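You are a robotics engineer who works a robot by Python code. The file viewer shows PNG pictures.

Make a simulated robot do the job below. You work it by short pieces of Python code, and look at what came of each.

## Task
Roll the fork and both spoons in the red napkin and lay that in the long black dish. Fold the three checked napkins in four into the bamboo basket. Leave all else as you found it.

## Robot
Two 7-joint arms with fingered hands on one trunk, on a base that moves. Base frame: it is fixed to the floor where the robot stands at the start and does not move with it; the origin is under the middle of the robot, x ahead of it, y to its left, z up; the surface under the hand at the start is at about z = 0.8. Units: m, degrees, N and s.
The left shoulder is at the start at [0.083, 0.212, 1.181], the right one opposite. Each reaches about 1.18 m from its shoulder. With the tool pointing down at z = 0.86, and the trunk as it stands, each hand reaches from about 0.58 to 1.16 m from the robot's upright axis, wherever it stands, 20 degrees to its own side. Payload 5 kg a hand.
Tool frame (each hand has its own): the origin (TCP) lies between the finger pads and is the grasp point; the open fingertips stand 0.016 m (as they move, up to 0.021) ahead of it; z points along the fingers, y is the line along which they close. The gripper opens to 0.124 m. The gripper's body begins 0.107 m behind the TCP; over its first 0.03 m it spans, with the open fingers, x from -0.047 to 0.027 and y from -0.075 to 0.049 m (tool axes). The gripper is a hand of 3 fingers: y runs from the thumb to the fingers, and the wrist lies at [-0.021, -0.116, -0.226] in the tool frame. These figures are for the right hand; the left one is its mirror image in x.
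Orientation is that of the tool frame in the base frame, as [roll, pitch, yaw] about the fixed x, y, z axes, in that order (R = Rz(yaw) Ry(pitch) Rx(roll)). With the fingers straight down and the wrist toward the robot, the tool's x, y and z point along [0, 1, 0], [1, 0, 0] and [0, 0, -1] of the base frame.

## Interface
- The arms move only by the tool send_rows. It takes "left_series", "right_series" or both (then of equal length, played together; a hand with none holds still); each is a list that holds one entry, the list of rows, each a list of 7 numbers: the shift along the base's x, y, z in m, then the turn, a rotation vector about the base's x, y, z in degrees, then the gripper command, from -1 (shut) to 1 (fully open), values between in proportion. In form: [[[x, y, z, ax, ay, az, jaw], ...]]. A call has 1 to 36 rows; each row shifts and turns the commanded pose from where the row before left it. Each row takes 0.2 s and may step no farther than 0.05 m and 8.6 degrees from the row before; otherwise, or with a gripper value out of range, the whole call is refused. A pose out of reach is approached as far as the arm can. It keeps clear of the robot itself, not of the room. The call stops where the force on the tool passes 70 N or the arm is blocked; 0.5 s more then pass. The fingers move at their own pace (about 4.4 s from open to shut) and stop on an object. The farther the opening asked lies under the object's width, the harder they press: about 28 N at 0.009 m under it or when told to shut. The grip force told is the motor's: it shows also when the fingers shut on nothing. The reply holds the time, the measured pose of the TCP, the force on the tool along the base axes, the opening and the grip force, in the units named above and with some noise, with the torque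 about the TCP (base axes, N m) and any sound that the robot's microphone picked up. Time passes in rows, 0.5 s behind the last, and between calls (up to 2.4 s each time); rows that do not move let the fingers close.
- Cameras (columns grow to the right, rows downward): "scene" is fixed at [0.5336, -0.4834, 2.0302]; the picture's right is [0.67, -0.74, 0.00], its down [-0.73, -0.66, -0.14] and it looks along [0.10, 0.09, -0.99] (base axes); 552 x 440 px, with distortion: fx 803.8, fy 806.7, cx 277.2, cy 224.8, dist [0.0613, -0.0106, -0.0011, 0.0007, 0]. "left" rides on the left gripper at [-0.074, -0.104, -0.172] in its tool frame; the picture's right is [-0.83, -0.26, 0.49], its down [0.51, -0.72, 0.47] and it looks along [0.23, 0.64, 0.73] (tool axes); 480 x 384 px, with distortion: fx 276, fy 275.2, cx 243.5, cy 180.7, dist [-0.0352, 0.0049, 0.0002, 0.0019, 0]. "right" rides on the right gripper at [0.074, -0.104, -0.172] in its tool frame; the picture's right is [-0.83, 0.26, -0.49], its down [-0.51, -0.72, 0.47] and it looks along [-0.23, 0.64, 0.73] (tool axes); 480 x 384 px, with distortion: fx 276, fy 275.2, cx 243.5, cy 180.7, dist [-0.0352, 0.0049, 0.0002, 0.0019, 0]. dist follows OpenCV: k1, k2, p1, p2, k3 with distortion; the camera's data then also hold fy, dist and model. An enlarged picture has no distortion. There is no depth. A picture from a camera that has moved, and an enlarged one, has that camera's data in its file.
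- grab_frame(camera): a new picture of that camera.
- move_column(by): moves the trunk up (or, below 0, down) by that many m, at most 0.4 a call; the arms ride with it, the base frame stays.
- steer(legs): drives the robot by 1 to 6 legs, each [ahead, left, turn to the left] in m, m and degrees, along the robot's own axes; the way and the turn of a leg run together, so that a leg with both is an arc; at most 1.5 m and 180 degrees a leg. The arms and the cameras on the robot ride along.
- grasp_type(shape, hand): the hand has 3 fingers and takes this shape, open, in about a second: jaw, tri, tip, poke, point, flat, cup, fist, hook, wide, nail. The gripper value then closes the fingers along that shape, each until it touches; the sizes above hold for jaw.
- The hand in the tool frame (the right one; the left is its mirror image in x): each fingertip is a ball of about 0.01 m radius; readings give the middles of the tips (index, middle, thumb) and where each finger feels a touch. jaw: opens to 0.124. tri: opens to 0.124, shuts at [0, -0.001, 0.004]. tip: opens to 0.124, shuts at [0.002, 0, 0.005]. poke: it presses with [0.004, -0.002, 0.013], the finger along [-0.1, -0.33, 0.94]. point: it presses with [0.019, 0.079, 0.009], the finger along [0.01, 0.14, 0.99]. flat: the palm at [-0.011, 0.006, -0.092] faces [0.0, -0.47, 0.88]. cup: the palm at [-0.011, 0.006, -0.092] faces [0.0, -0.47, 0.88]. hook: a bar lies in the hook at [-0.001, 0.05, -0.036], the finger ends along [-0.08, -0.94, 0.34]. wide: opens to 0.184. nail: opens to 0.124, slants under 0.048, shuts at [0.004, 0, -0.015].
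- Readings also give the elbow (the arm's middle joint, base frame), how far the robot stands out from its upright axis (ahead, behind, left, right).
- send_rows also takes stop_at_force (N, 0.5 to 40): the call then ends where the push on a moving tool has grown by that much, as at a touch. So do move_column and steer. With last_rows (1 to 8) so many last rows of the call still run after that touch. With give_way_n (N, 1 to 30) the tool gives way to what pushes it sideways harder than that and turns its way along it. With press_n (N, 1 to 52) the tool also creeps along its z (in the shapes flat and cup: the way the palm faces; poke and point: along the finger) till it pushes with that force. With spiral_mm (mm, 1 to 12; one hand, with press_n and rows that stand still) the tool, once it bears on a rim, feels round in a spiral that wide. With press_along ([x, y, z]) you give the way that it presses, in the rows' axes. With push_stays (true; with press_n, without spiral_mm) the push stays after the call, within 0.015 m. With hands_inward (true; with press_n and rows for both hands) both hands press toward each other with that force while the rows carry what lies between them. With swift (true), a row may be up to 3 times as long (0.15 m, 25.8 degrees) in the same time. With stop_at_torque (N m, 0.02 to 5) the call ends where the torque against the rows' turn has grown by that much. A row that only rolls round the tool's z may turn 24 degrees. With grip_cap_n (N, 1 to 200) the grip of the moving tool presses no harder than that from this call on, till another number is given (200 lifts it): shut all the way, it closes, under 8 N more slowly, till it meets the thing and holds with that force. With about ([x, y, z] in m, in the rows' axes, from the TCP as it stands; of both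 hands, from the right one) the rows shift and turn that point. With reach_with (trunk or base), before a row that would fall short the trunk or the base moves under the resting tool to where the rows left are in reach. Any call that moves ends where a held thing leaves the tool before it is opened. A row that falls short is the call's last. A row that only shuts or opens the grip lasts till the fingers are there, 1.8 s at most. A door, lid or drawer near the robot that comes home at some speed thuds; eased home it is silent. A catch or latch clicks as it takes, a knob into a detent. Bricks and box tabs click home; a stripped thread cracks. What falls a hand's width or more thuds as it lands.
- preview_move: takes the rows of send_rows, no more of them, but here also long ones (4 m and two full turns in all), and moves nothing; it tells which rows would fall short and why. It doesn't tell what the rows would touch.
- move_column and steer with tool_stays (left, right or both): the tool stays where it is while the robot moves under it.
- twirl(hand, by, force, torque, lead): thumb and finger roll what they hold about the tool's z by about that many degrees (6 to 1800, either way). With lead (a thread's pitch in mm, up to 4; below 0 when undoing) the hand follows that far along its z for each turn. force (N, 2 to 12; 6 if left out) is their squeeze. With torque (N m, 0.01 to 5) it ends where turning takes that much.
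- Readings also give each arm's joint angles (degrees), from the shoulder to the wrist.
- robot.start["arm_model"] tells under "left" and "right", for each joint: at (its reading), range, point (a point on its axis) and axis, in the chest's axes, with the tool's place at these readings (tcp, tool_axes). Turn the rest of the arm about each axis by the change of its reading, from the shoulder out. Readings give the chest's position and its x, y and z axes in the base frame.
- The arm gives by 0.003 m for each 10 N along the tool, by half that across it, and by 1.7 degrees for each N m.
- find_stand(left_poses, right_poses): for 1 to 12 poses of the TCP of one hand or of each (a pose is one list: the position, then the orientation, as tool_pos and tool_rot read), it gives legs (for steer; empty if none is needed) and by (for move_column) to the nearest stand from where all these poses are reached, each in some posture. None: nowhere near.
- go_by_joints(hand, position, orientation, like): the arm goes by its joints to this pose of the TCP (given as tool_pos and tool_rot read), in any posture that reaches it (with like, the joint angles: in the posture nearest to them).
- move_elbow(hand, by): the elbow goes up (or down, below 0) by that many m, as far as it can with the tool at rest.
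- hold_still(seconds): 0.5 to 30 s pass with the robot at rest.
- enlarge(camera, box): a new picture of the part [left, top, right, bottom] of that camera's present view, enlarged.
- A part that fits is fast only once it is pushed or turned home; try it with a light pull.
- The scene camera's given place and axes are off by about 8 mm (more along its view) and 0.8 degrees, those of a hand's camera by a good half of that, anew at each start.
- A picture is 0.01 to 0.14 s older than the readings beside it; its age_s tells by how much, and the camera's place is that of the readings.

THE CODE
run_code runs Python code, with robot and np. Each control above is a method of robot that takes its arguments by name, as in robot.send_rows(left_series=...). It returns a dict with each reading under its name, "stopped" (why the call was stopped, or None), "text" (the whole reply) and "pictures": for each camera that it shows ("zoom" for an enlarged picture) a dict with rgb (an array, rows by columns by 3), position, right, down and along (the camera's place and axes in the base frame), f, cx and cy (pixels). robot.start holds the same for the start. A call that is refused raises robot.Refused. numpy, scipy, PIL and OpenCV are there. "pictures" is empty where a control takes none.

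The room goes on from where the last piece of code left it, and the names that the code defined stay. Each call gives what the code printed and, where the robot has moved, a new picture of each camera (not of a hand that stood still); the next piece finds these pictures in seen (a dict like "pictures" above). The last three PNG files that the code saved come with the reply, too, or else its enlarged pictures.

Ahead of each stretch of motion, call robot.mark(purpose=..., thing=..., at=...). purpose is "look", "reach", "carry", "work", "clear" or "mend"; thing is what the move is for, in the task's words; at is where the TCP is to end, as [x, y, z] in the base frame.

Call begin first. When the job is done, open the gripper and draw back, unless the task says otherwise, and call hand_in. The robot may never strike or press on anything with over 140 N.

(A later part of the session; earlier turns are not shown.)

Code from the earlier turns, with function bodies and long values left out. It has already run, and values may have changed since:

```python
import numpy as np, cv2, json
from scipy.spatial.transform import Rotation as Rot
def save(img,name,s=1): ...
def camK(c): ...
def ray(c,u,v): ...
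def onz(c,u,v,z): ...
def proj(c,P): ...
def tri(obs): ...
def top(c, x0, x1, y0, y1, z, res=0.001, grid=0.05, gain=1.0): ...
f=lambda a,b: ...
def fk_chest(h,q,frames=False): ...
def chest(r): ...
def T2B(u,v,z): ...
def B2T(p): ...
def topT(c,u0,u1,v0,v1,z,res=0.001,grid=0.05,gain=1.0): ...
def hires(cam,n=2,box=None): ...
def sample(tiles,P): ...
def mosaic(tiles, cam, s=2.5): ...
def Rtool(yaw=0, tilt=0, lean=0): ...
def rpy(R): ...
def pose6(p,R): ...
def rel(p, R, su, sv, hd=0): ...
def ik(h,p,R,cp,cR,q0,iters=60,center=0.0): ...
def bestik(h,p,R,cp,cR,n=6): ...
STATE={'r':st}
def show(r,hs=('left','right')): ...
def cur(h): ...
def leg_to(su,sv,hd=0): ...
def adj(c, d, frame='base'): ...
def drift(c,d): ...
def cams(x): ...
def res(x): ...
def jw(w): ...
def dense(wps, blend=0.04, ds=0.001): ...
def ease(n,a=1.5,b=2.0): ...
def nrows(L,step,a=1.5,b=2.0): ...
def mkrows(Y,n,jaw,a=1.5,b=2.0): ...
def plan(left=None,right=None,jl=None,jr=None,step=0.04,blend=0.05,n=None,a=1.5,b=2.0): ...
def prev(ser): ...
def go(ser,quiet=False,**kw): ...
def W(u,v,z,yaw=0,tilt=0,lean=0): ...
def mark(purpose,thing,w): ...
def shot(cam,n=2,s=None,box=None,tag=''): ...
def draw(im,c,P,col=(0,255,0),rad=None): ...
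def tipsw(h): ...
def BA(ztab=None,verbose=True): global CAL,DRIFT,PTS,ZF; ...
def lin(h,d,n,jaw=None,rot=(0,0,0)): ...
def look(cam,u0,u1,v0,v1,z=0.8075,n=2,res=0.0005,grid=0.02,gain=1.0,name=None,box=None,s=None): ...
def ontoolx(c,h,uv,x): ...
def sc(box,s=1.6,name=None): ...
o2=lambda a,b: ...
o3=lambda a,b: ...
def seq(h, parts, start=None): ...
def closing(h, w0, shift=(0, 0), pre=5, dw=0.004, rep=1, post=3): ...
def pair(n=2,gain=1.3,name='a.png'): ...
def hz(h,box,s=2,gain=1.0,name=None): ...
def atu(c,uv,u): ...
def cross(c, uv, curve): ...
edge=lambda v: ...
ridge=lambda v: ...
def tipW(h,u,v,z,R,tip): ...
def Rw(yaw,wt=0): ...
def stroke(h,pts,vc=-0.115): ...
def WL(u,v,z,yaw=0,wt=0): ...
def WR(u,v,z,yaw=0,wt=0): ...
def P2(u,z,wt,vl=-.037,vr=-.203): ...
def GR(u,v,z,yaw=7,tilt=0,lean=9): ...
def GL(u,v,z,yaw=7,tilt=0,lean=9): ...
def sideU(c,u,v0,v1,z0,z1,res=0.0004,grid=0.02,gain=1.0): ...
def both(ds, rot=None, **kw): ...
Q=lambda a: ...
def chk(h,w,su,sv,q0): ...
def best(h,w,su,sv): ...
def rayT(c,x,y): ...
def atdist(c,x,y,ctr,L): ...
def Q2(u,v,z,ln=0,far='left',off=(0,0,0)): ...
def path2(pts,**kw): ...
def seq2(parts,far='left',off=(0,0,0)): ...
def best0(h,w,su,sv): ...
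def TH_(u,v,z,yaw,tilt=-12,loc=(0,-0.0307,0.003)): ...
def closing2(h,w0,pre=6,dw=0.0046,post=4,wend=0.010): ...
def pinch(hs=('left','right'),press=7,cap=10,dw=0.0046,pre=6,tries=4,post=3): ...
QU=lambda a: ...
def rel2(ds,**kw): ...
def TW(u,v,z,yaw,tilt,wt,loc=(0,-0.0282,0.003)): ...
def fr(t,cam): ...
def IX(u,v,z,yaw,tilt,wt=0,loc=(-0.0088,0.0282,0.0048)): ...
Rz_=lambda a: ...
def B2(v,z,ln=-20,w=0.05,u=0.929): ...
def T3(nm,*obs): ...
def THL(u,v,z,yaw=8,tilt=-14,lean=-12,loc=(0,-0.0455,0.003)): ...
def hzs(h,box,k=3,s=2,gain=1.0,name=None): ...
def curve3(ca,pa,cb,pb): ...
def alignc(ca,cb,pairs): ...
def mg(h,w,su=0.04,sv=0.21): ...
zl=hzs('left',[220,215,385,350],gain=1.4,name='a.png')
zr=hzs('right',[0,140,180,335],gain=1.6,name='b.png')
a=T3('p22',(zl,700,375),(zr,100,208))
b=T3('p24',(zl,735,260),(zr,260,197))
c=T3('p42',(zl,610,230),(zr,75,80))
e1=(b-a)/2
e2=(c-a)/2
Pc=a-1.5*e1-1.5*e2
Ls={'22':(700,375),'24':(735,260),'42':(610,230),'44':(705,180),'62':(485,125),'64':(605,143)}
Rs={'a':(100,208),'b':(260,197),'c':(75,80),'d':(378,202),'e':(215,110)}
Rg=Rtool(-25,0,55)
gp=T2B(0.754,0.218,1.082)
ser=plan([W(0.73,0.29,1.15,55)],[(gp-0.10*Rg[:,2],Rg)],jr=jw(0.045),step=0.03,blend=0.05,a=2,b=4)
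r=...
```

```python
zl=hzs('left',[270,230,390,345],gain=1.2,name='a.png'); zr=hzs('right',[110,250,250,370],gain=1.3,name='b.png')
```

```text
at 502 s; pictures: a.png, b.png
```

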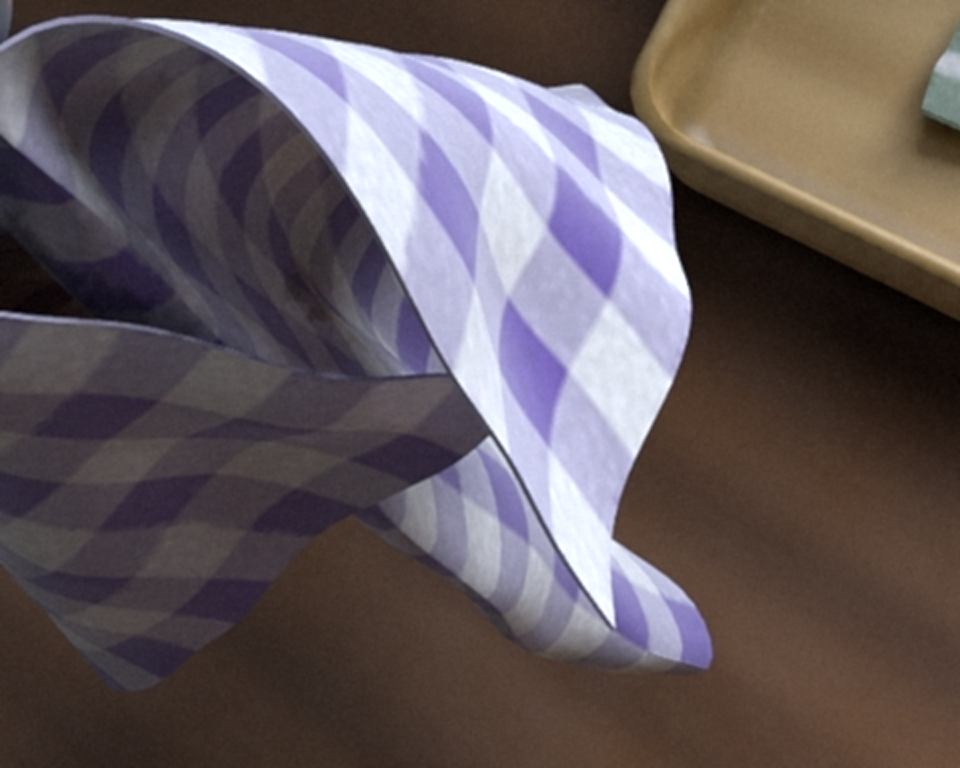

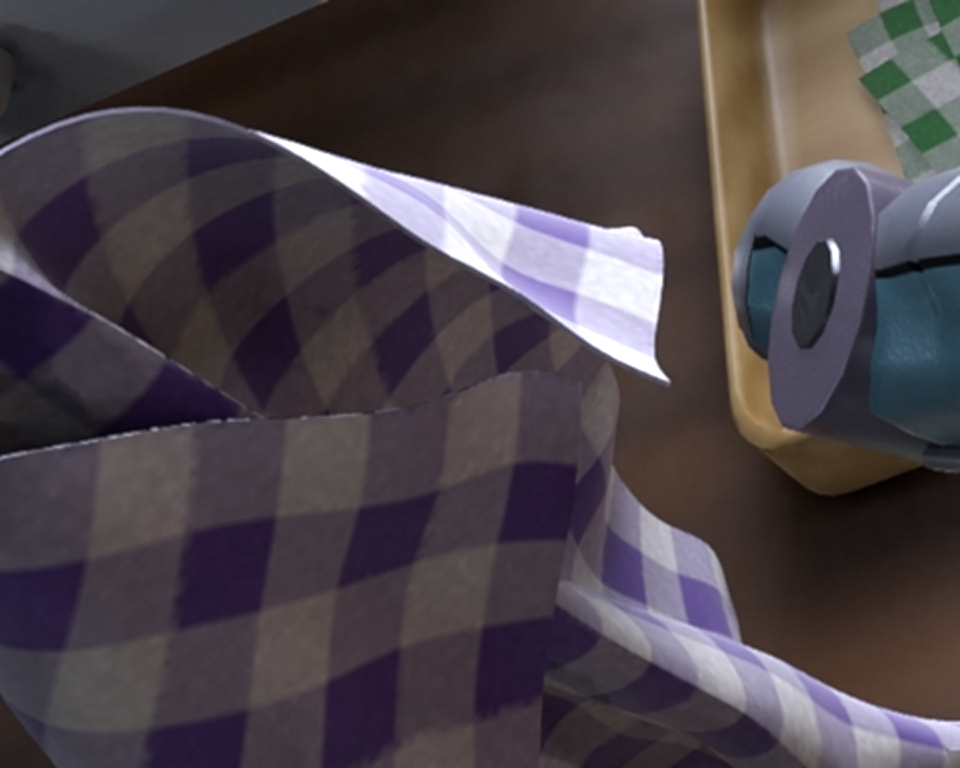

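```python
zl2=dict(zl); zl2['position']=zl['position']+T2B(0.001,0.007,0.003)
for zz in (zl,zl2):
    P_=T3('P',(zz,615,628),(zr,670,382)); a=T3('22',(zz,533,365),(zr,540,297)); d=T3('w13',(zz,620,370),(zr,620,275)); T3('w31',(zz,470,365),(zr,465,255)); T3('Q purple',(zz,420,460),(zr,540,502)); T3('Q purple2',(zz,305,510),(zr,510,665))
zr3=hzs('right',[20,240,140,350],gain=1.8)
im=zr3['rgb'].copy()
for t in tipsw('left'):
    for off,col in ((np.zeros(3),(255,0,0)),(T2B(0.001,0.007,0.003),(0,255,0))):
        q=proj(zr3,t+off); rad=zr3['f']*0.01/np.linalg.norm(t-zr3['position']); cv2.circle(im,(int(q[0]),int(q[1])),int(rad),col,1)
save(im,'a.png')
```

```text
P [0.7214 0.213  1.0726] [0.0009 0.0009]
22 [0.7424 0.2345 1.074 ] [0.0013 0.0013]
w13 [0.7486 0.2275 1.0618] [0.0004 0.0004]
w31 [0.7378 0.2335 1.0979] [0.0008 0.0008]
Q purple [0.7238 0.2493 1.0483] [0.0018 0.0018]
Q purple2 [0.7078 0.2649 1.0323] [0.0012 0.0012]
P [0.7235 0.2189 1.067 ] [0.0022 0.0022]
22 [0.7452 0.2411 1.0683] [0.0018 0.0018]
w13 [0.7516 0.2338 1.0557] [0.0027 0.0027]
w31 [0.7404 0.24   1.093 ] [0.0023 0.0023]
Q purple [0.726  0.2563 1.0421] [0.0013 0.0013]
Q purple2 [0.7096 0.2722 1.0258] [0.0019 0.0019]
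at 502 s; pictures: a.png
```

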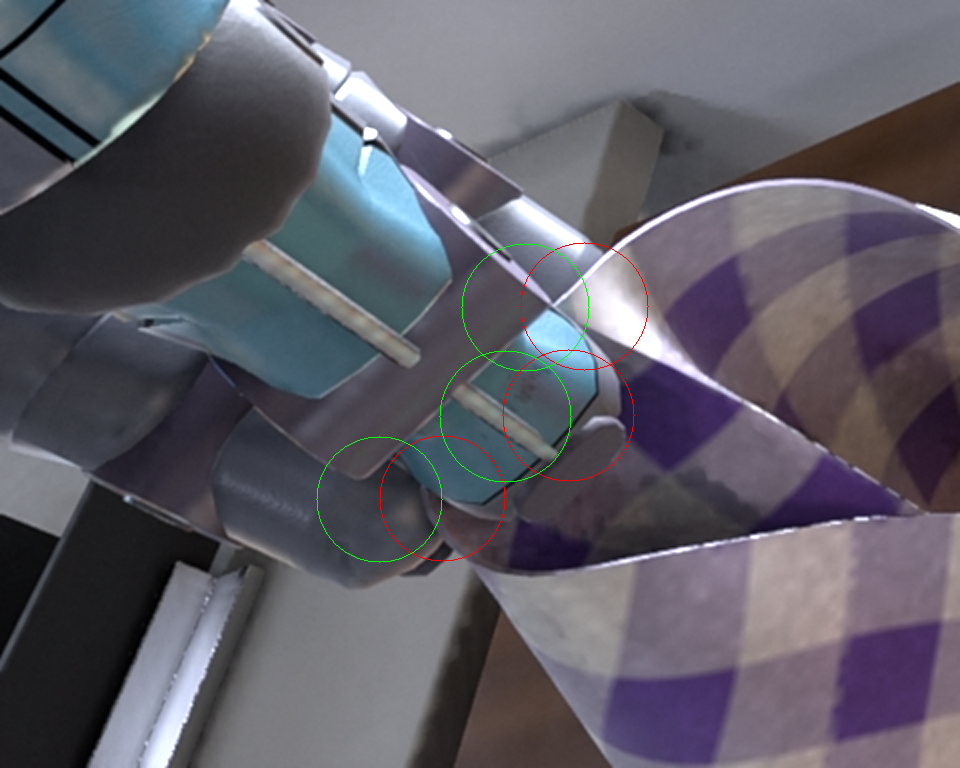

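```python
def rotv(p,c,deg):
    return np.array(c)+Rot.from_rotvec([0,0,np.radians(deg)]).as_matrix()@(np.array(p)-np.array(c))
G=rotv([0.735,0.2285,1.075],[0.7304,0.29,0],27); print(G)
Rg=Rtool(-22,-10,58); tcp=T2B(*G)-Rg@np.array([0.0045,0,0.004]); print(B2T(Rg[:,1]).round(2),B2T(Rg[:,2]).round(2))
ser=plan([W(0.73,0.29,1.15,82)],[(tcp-0.048*Rg[:,2],Rg)],jr=jw(0.028),step=0.02,blend=0.05,a=2,b=3)
r=prev(ser)
if 'every row is in reach' in r['text']:
    for k in ser: ser[k][0]+=lin(k.split('_')[0],(0,0,0),2,ser[k][0][-1][6])
    r=go(ser)
    zl=hzs('left',[270,230,390,345],gain=1.2,name='a.png'); zr=hzs('right',[140,190,280,330],gain=1.3,name='b.png')
```

```text
[0.76241905 0.23729146 1.075     ]
[ 0.91 -0.37  0.17] [ 0.4   0.75 -0.52]
preview [10, 10] every row is in reach
left fingertips at the last pose, as now bent (base frame): [[0.794, 0.03, 1.145], [0.773, 0.042, 1.145], [0.779, 0.024, 1.146]]
right fingertips at the last pose, as now bent (base frame): [[0.793, -0.075, 1.108], [0.787, -0.087, 1.089], [0.742, -0.037, 1.09]]
t 504.8 stopped: None base [0.1076, 0.1889, -19.2] chest [0.1694, 0.1655, 1.1895]
  left T [0.7298 0.2901 1.1501] yaw 81.9 z [-0.01 -0.   -1.  ] F [-0.2 -0.2  0.1] w 0.0 gf 10.0 q [ 158   22 -112   99  104 -111  147] el [0.5  0.57 1.44]
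  right T [0.7407 0.1966 1.0978] yaw -22.0 z [ 0.41  0.75 -0.53] F [ 0.9 -0.6  0.2] w 0.0294 gf 0.2 q [107  54 -74 134  23 -62 130] el [ 0.43 -0.36  1.11]
  | left joints allow a turn about the tool's z of: [300.0, -50.0]
  | right joints allow a turn about the tool's z of: [80.0, -360.0]
  wall 9 s
at 506 s; pictures: scene, right, left, a.png, b.png
```

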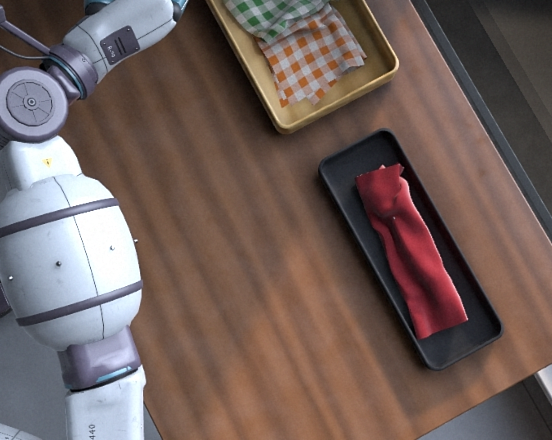

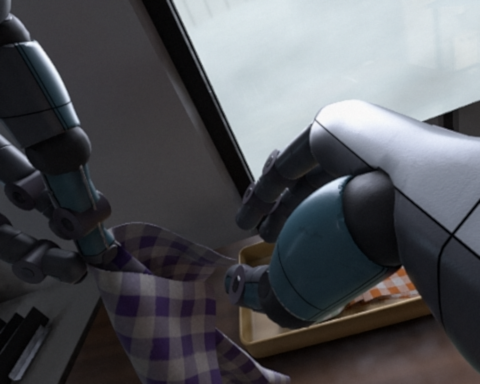

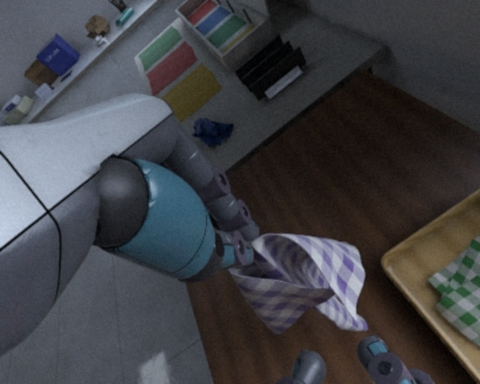

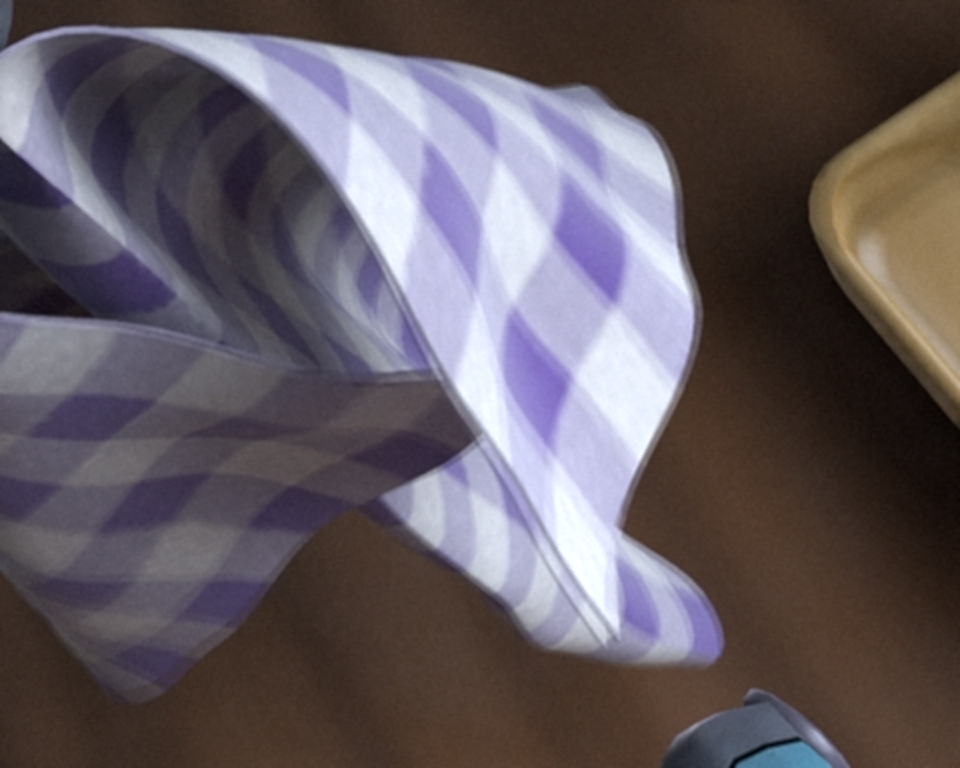

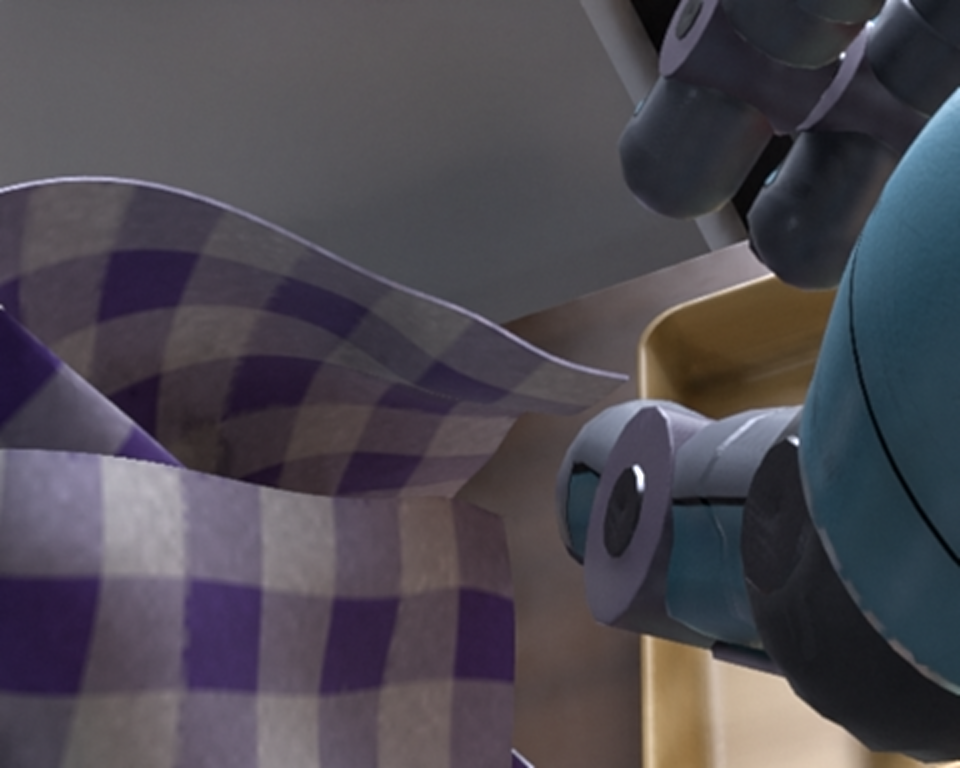

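```python
zl=hzs('left',[275,250,410,384],k=1,gain=1.2,name='a.png'); zr=hzs('right',[140,190,280,330],k=1,gain=1.3,name='b.png')
im=zl['rgb'].copy()
for t in tipsw('right'):
    for off,col in ((np.zeros(3),(255,0,0)),(-T2B(0.001,0.007,0.003),(0,255,0))):
        q=proj(zl,t+off); rad=zl['f']*0.01/np.linalg.norm(t-zl['position']); cv2.circle(im,(int(q[0]),int(q[1])),int(rad),col,1)
save(im,'a.png')
```

```text
at 506 s; pictures: b.png, a.png
```

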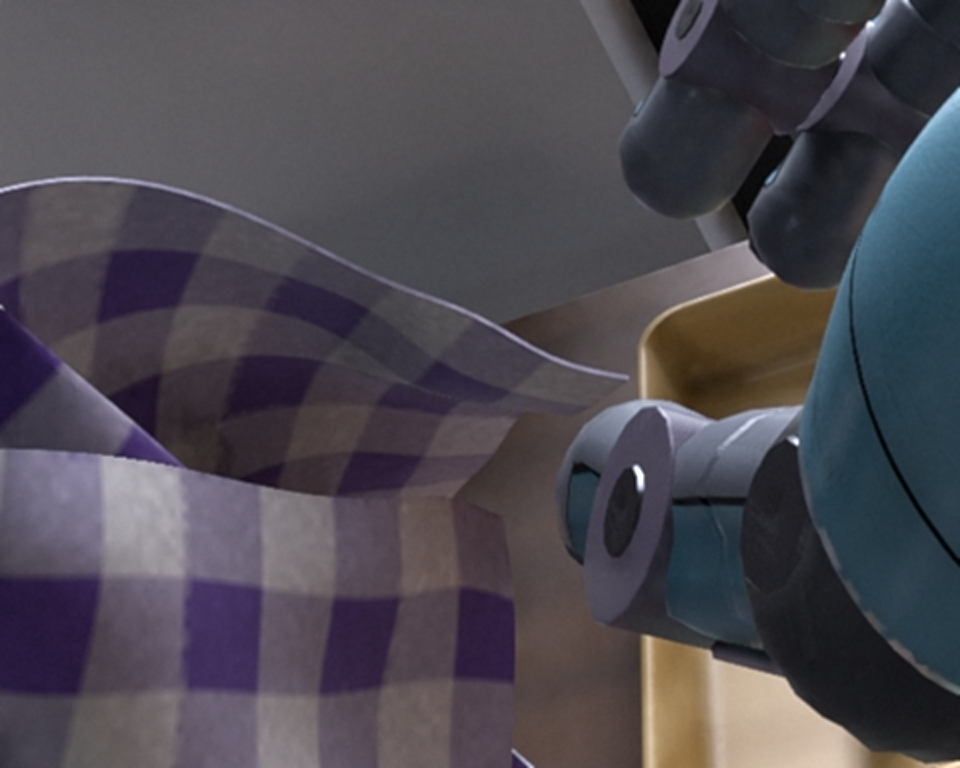

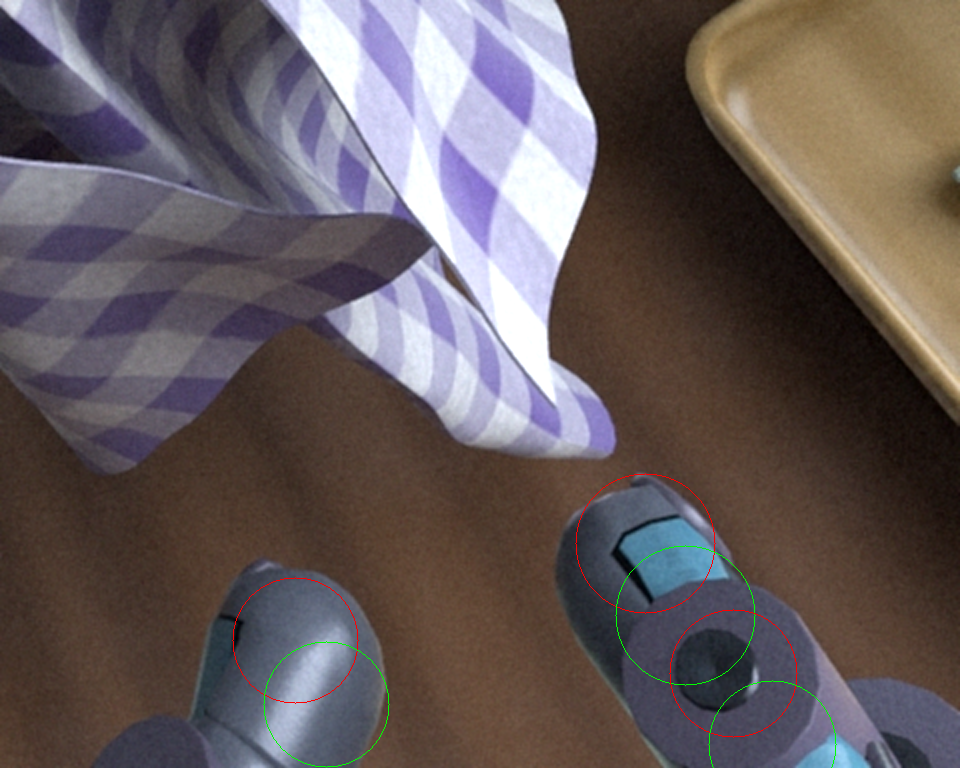

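```python
zl2=dict(zl); zl2['position']=zl['position']+T2B(0.0005,0.0015,0.0005)
p,R=cur('right')
def tl(X): return (R.T@(T2B(*X)-p)).round(4)
for nm,a,b in (('P',(556,405),(628,378)),('22',(470,197),(462,380)),('w11',(527,335),(560,390)),('w31',(420,205),(435,328)),('Qc',(435,240),(502,518)),('Qp',(358,275),(487,635)),('42',(388,55),(315,305))):
    X=T3(nm,(zl2,*a),(zr,*b)); print('    tool',tl(X))
print(STATE['r']['right_fingertips'])
```

```text
P [0.762  0.2187 1.0702] [0.0001 0.0001]
    tool [-0.0094  0.0063  0.0397]
22 [0.7685 0.2463 1.0746] [0.0006 0.0006]
    tool [0.01   0.0029 0.0607]
w11 [0.7636 0.229  1.0707] [0.0015 0.0015]
    tool [-0.0032  0.0041  0.0478]
w31 [0.7638 0.2437 1.0907] [0.0004 0.0004]
    tool [0.0216 0.0025 0.0483]
Qc [0.7582 0.2492 1.0525] [0.0002 0.0002]
    tool [-0.0074 -0.0116  0.0703]
Qp [0.7429 0.2537 1.0447] [0.0007 0.0007]
    tool [-0.0123 -0.0286  0.0716]
42 [0.772  0.2626 1.0963] [0.0008 0.0008]
    tool [0.0372 0.0041 0.0628]
[[0.0078, 0.0242, 0.0054], [-0.0157, 0.0237, 0.0053], [0.0007, -0.0237, 0.0016]]
at 506 s; pictures: none, as the robot has not moved
```

```python
tg=p+R@np.array([0.004,0.003,0.053])
mark('reach','purple checked napkin',tg)
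rows=seq('right',[([(tg,R)],jw(0.028),6,dict(a=1,b=2))])+lin('right',(0,0,0),1,jw(0.016))+lin('right',(0,0,0),3,-1.0)
r=go({'right_series':[rows]},grip_cap_n=15)
zl=hzs('left',[260,220,410,370],k=1,gain=1.2,name='a.png'); zr=hzs('right',[160,170,300,310],k=1,gain=1.5,name='b.png')
```

```text
t 510.2 stopped: None base [0.1076, 0.1889, -19.2] chest [0.1694, 0.1654, 1.1904]
  right T [0.7653 0.237  1.0738] yaw -22.1 z [ 0.41  0.75 -0.53] F [ 0.8 -0.8  0.4] w 0.0 gf 14.9 q [105  47 -76 130  19 -63 131] el [ 0.46 -0.33  1.09]
  | right joints allow a turn about the tool's z of: [80.0, -360.0]
  wall 13 s
at 511 s; pictures: scene, right, a.png, b.png
```

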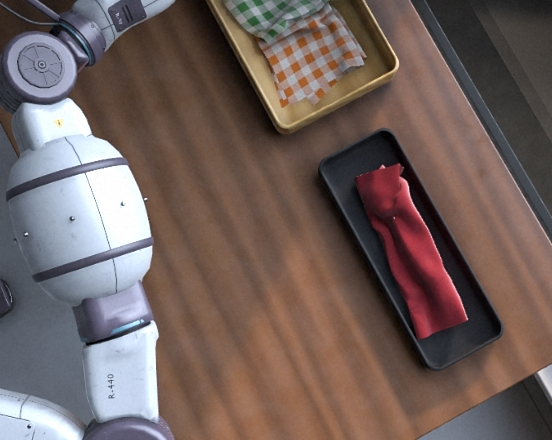

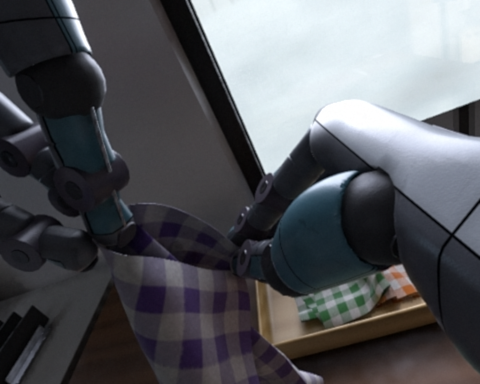

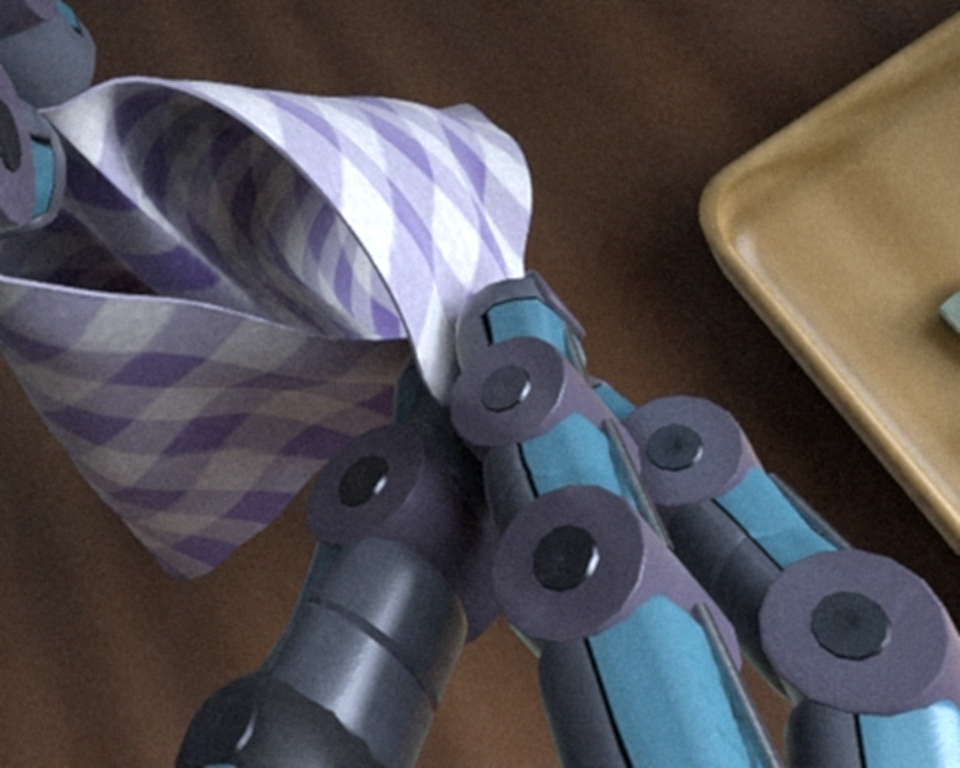

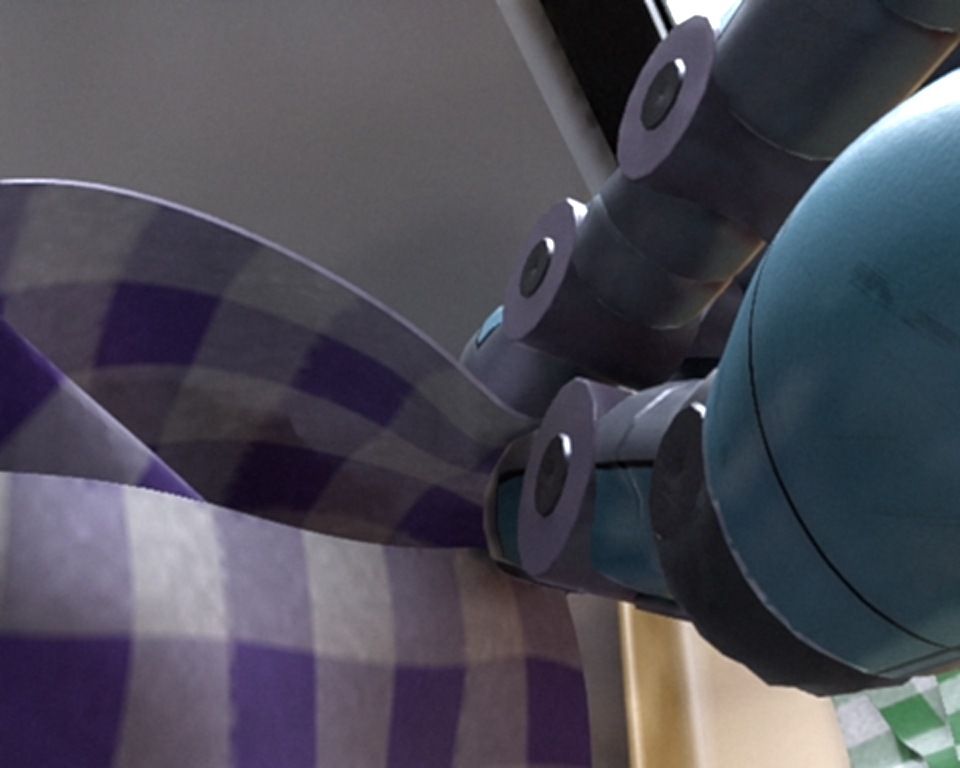

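```python
mark('work','purple checked napkin',T2B(0.75,0.215,1.14))
ser=plan([W(0.735,0.315,1.14,45)],[W(0.75,0.215,1.135,-8,0,42)],step=0.025,blend=0.05,a=2,b=3)
r=prev(ser)
if 'every row is in reach' in r['text']:
    r=go(ser)
    cl=shot('left',2); cr=shot('right',2)
    save(np.clip(cl['rgb']*1.3,0,255),'b.png'); save(np.clip(cr['rgb']*1.3,0,255),'c.png')
```

```text
preview [11, 11] every row is in reach
left fingertips at the last pose, as now bent (base frame): [[0.804, 0.047, 1.135], [0.795, 0.069, 1.135], [0.789, 0.052, 1.136]]
right fingertips at the last pose, as now bent (base frame): [[0.787, -0.039, 1.137], [0.778, -0.055, 1.121], [0.771, -0.04, 1.131]]
t 513.1 stopped: None base [0.1076, 0.1889, -19.2] chest [0.1695, 0.1654, 1.1894]
  left T [0.7348 0.3152 1.1397] yaw 45.1 z [ 0.  0. -1.] F [-0.3 -0.3  0.2] w 0.0 gf 10.1 q [ 158   32 -110  112   86  -98  117] el [0.47 0.65 1.42]
  right T [0.7502 0.2146 1.1352] yaw -8.1 z [ 0.09  0.66 -0.74] F [ 0.4 -1.4 -0.3] w 0.0 gf 14.9 q [123  49 -77 122  62 -61 103] el [ 0.46 -0.34  1.2 ]
  | left joints allow a turn about the tool's z of: [270.0, -80.0]
  | right joints allow a turn about the tool's z of: [50.0, -50.0]
  wall 10 s
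at 514 s; pictures: scene, right, left, b.png, c.png
```

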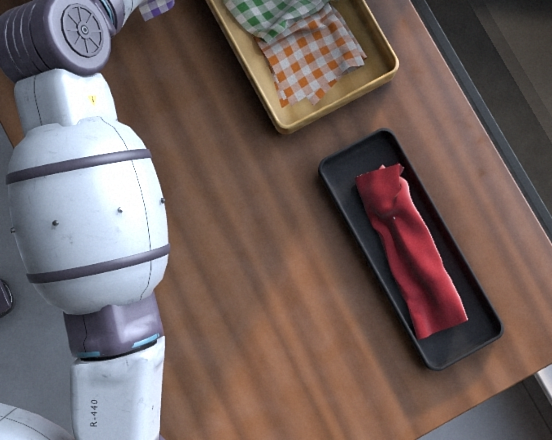

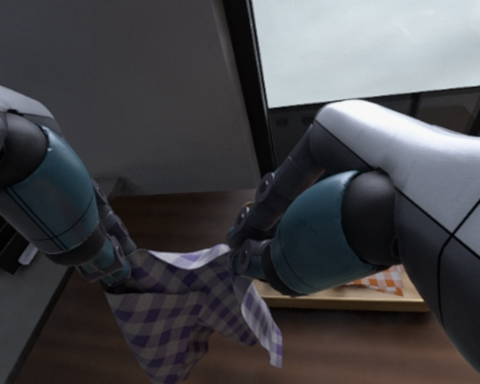

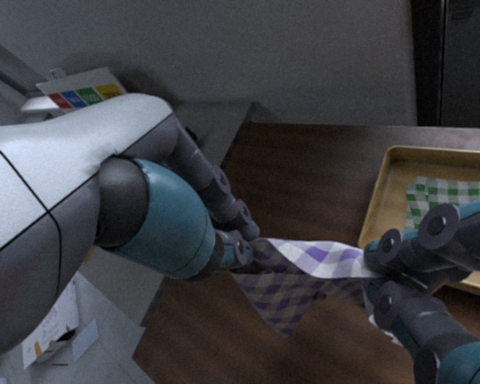

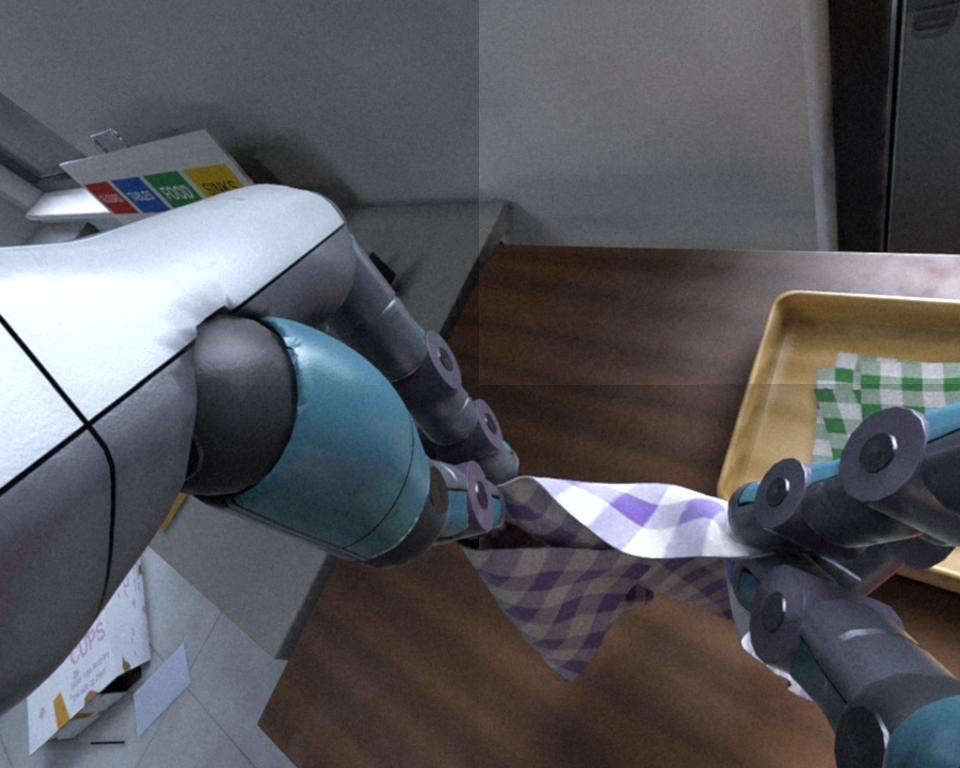

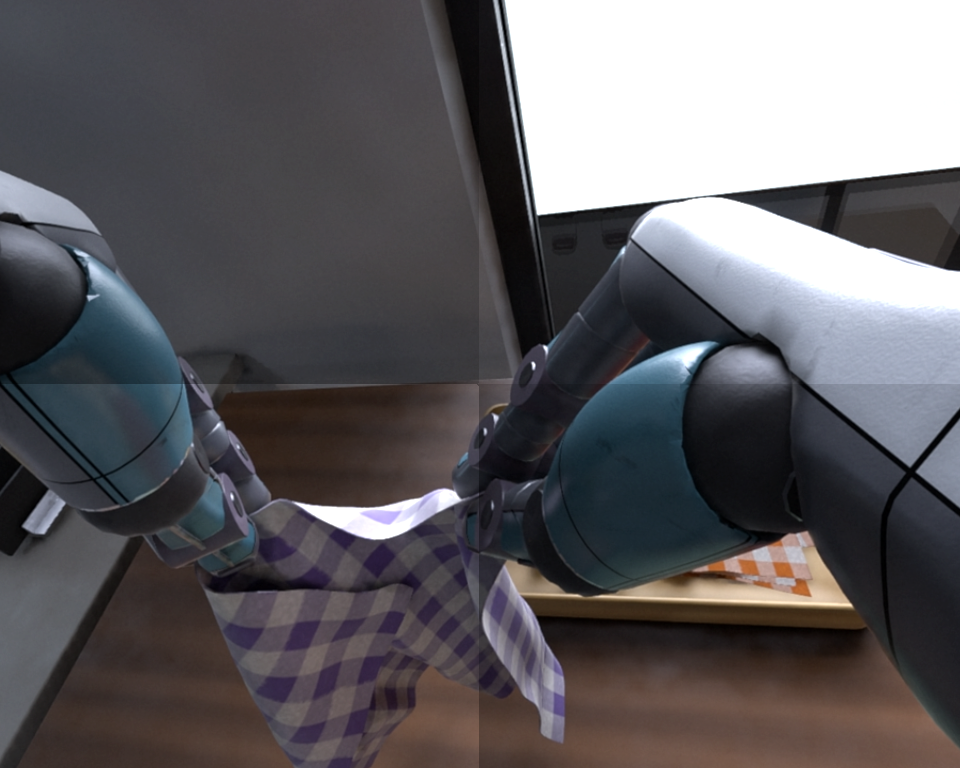

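```python
s1=plan([W(0.73,0.29,1.215,15)],[W(0.735,0.20,1.245,0,0,15)],step=0.03,blend=0.05,a=2,b=2)
wl0=W(0.73,0.29,1.215,15); wr0=W(0.735,0.20,1.245,0,0,15)
s1['left_series'][0]+=lin('left',(0,0,0),1,jw(0.012))+lin('left',(0,0.005,0.004),2,jw(0.035))
s1['right_series'][0]+=lin('right',(0,0,0),3,-1.0)
wl0=(wl0[0]+T2B(0,0.005,0.004),wl0[1])
rl=seq('left',[([W(0.73,0.37,1.20,5,0,-20),W(0.735,0.385,1.04,0,0,-58)],jw(0.035),None,dict(a=2,b=3,step=0.04,blend=0.08))],start=wl0)
rr=seq('right',[([W(0.735,0.17,1.25,0,0,0)],-1.0,len(rl),dict(a=2,b=3))],start=wr0)
s1['left_series'][0]+=rl; s1['right_series'][0]+=rr
r=prev(s1)
if 'every row is in reach' in r['text']:
    mark('work','purple checked napkin',T2B(0.735,0.385,1.04))
    r=go(s1)
    cl=shot('left',2); cr=shot('right',2)
    save(np.clip(cl['rgb']*1.3,0,255),'b.png'); save(np.clip(cr['rgb']*1.3,0,255),'c.png')
```

```text
preview [22, 22] every row is in reach
left fingertips at the last pose, as now bent (base frame): [[0.821, 0.11, 1.045], [0.826, 0.122, 1.024], [0.812, 0.12, 1.036]]
right fingertips at the last pose, as now bent (base frame): [[0.756, -0.076, 1.245], [0.748, -0.099, 1.245], [0.74, -0.081, 1.246]]
t 519.1 stopped: None base [0.1076, 0.1889, -19.2] chest [0.17, 0.1651, 1.1874]
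  left T [0.7348 0.3855 1.0402] yaw -0.2 z [-0.   -0.85 -0.53] F [-0.3 -0.7  0.3] w 0.0358 gf 0.0 q [118  74 -91 120  96 -22  60] el [0.28 0.88 1.17]
  right T [0.7342 0.1709 1.2498] yaw 0.1 z [-0.  0. -1.] F [-0.2  0.  -0.3] w 0.0 gf 14.4 q [146  37 -82 108  81 -94  71] el [ 0.49 -0.26  1.35]
  | left joints allow a turn about the tool's z of: [0.0, -160.0]
  | right joints allow a turn about the tool's z of: [110.0, -190.0]
  wall 19 s
at 522 s; pictures: scene, right, left, b.png, c.png
```

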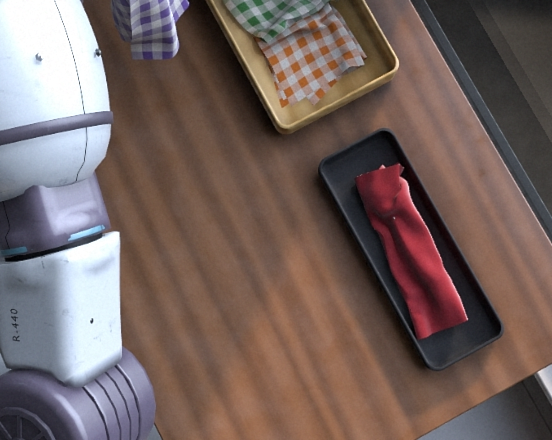

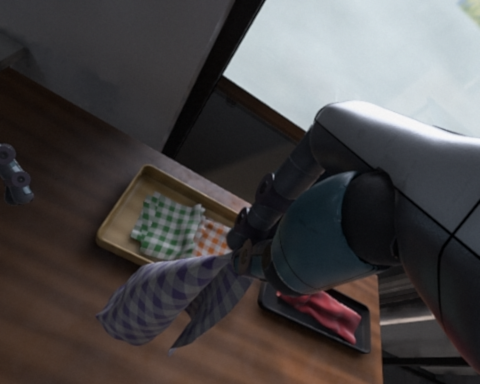

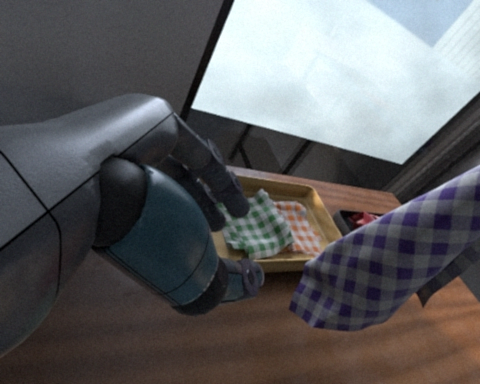

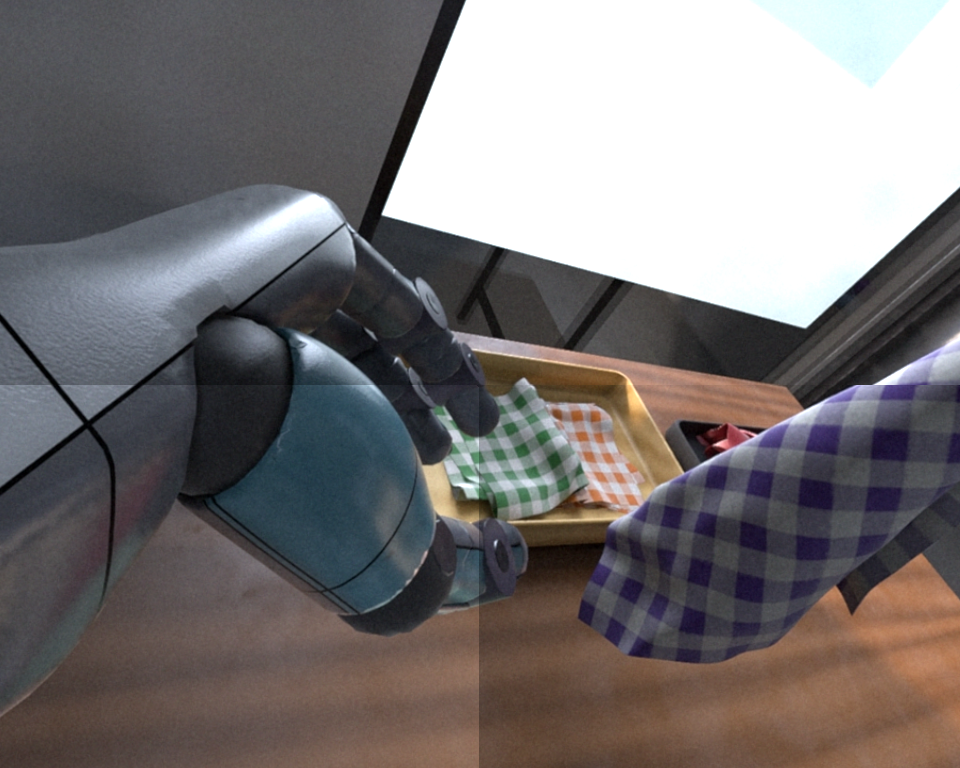

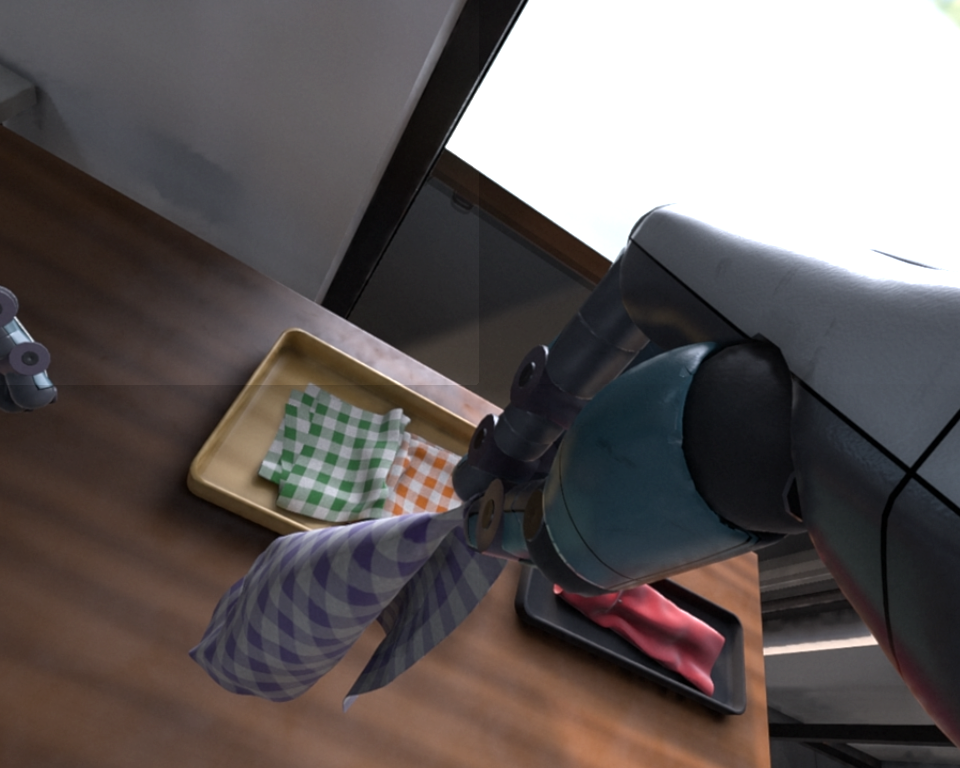

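```python
zl=hzs('left',[280,160,480,340],k=1,gain=1.7,name='a.png'); zr=hzs('right',[85,240,265,370],k=1,gain=1.6,name='b.png'); zs=sc([95,0,205,80],1.8,'c.png')
```

```text
at 522 s; pictures: a.png, b.png, c.png
```

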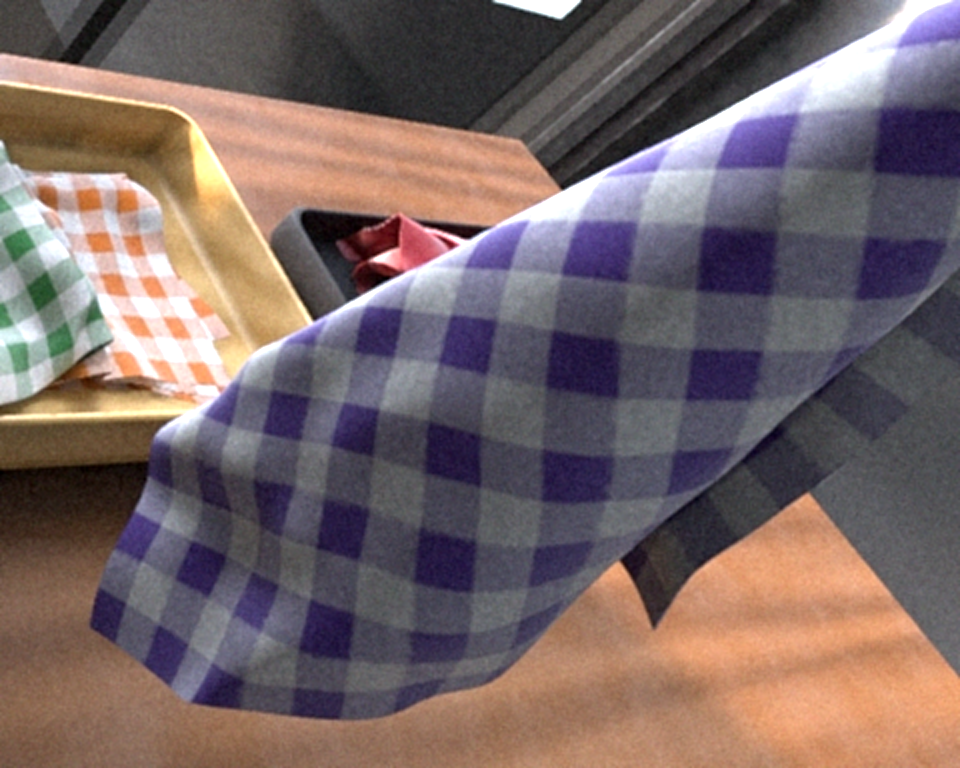

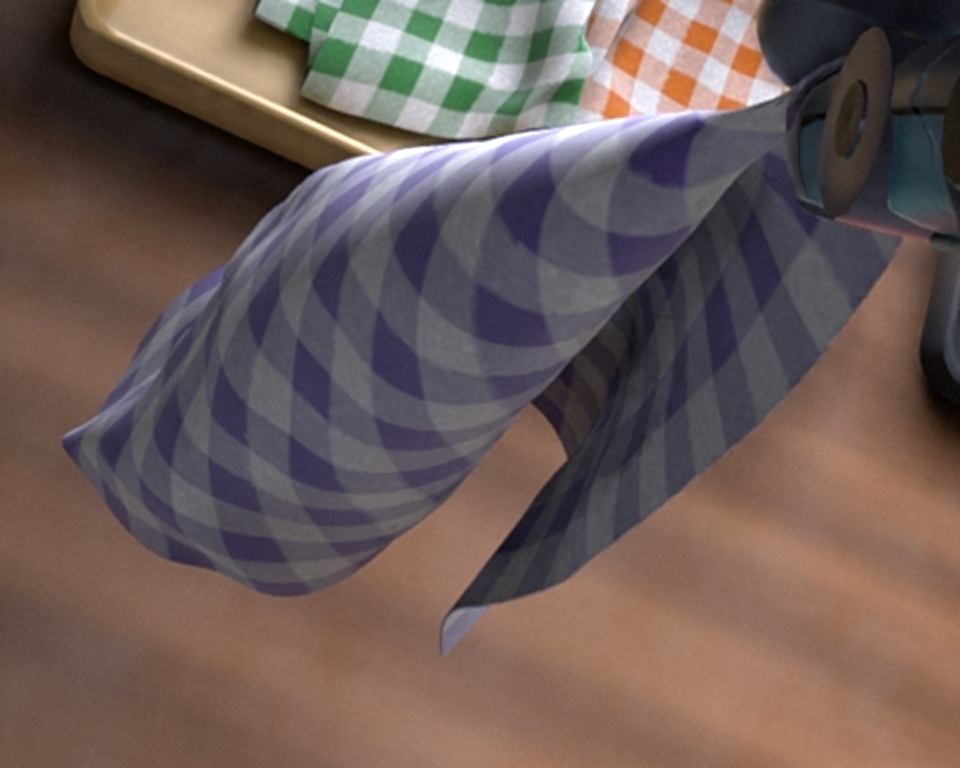

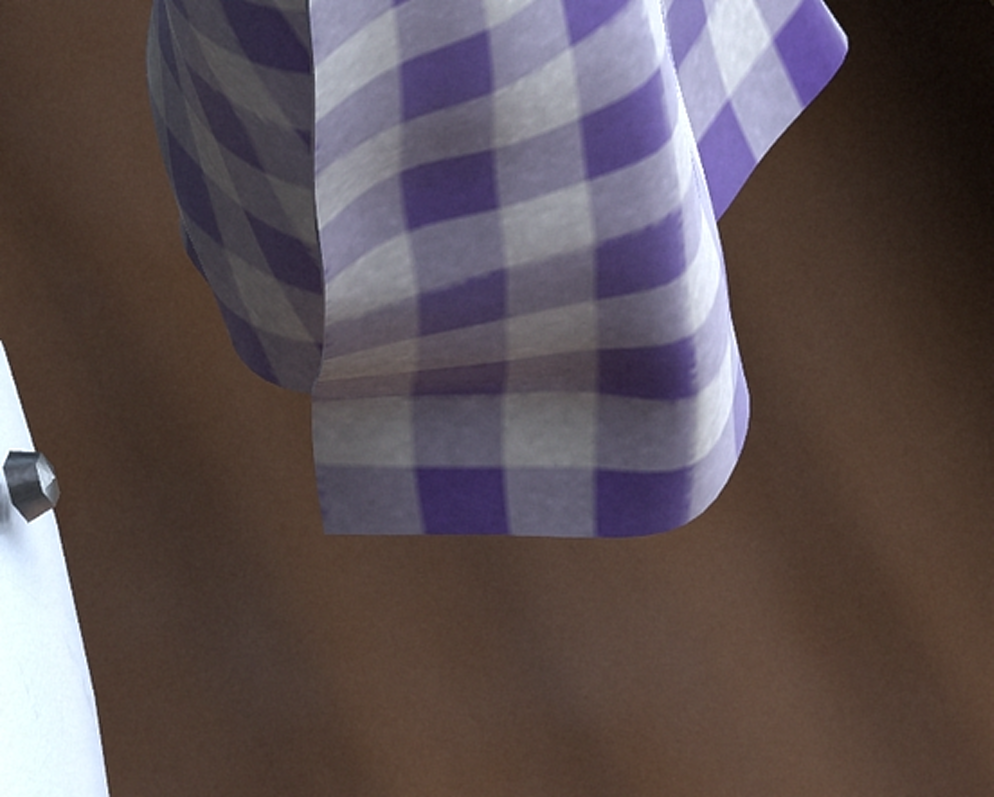

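```python
zs2=dict(zs); zs2['position']=zs['position']+T2B(0,0.008,0)
T3('R l-r',(zl,655,630),(zr,443,655)); T3('R s-r',(zs2,324,532),(zr,443,655)); Rc=T3('R s-l',(zs2,324,532),(zl,655,630))
T3('S',(zl,92,628),(zr,63,440)); T3('S',(zl,92,628),(zs2,847,42))
T3('kink',(zl,692,575),(zs2,316,385)); T3('kink',(zr,487,605),(zs2,316,385))
print('bottom edge of R wing'); curve3(zs2,[(420,534),(510,535),(597,536),(680,527),(735,460)],zl,[(655,630),(640,598),(622,562),(600,520),(580,480)])
curve3(zs2,[(420,534),(510,535),(597,536),(680,527),(735,460)],zr,[(443,655),(441,622),(455,605),(500,545),(540,490),(568,458),(555,425),(532,403)])
```

```text
R l-r [0.6729 0.1308 0.9978] [0.0004 0.0004]
R s-r [0.6757 0.1309 0.9974] [0.0024 0.0024]
R s-l [0.6753 0.1308 0.9978] [0.0028 0.0028]
S [0.7093 0.2381 0.8982] [0.0133 0.0133]
S [0.7641 0.2108 0.8633] [0.0303 0.0303]
kink [0.6828 0.1413 1.0214] [0.004 0.004]
kink [0.6843 0.1357 1.0353] [0.0023 0.0023]
bottom edge of R wing
(420, 534) [624. 566.] [0.6903 0.1244 0.9973] 0.0001
(510, 535) [605. 529.] [0.7018 0.1187 0.9957] 0.0
(597, 536) [587. 494.] [0.713  0.1131 0.9943] 0.0001
(680, 527) [580. 480.] [0.7214 0.1086 0.9927] 0.0059
(735, 460) [580. 480.] [0.727  0.1118 0.9947] 0.0183
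(420, 534) [471. 584.] [0.6906 0.128  0.988 ] 0.0001
(510, 535) [501. 544.] [0.7022 0.1231 0.9839] 0.0
(597, 536) [528. 507.] [0.7135 0.1185 0.9797] 0.0002
(680, 527) [558. 469.] [0.725  0.1139 0.9796] 0.0001
(735, 460) [547. 417.] [0.7373 0.1212 0.9743] 0.0001
at 522 s; pictures: none, as the robot has not moved
```

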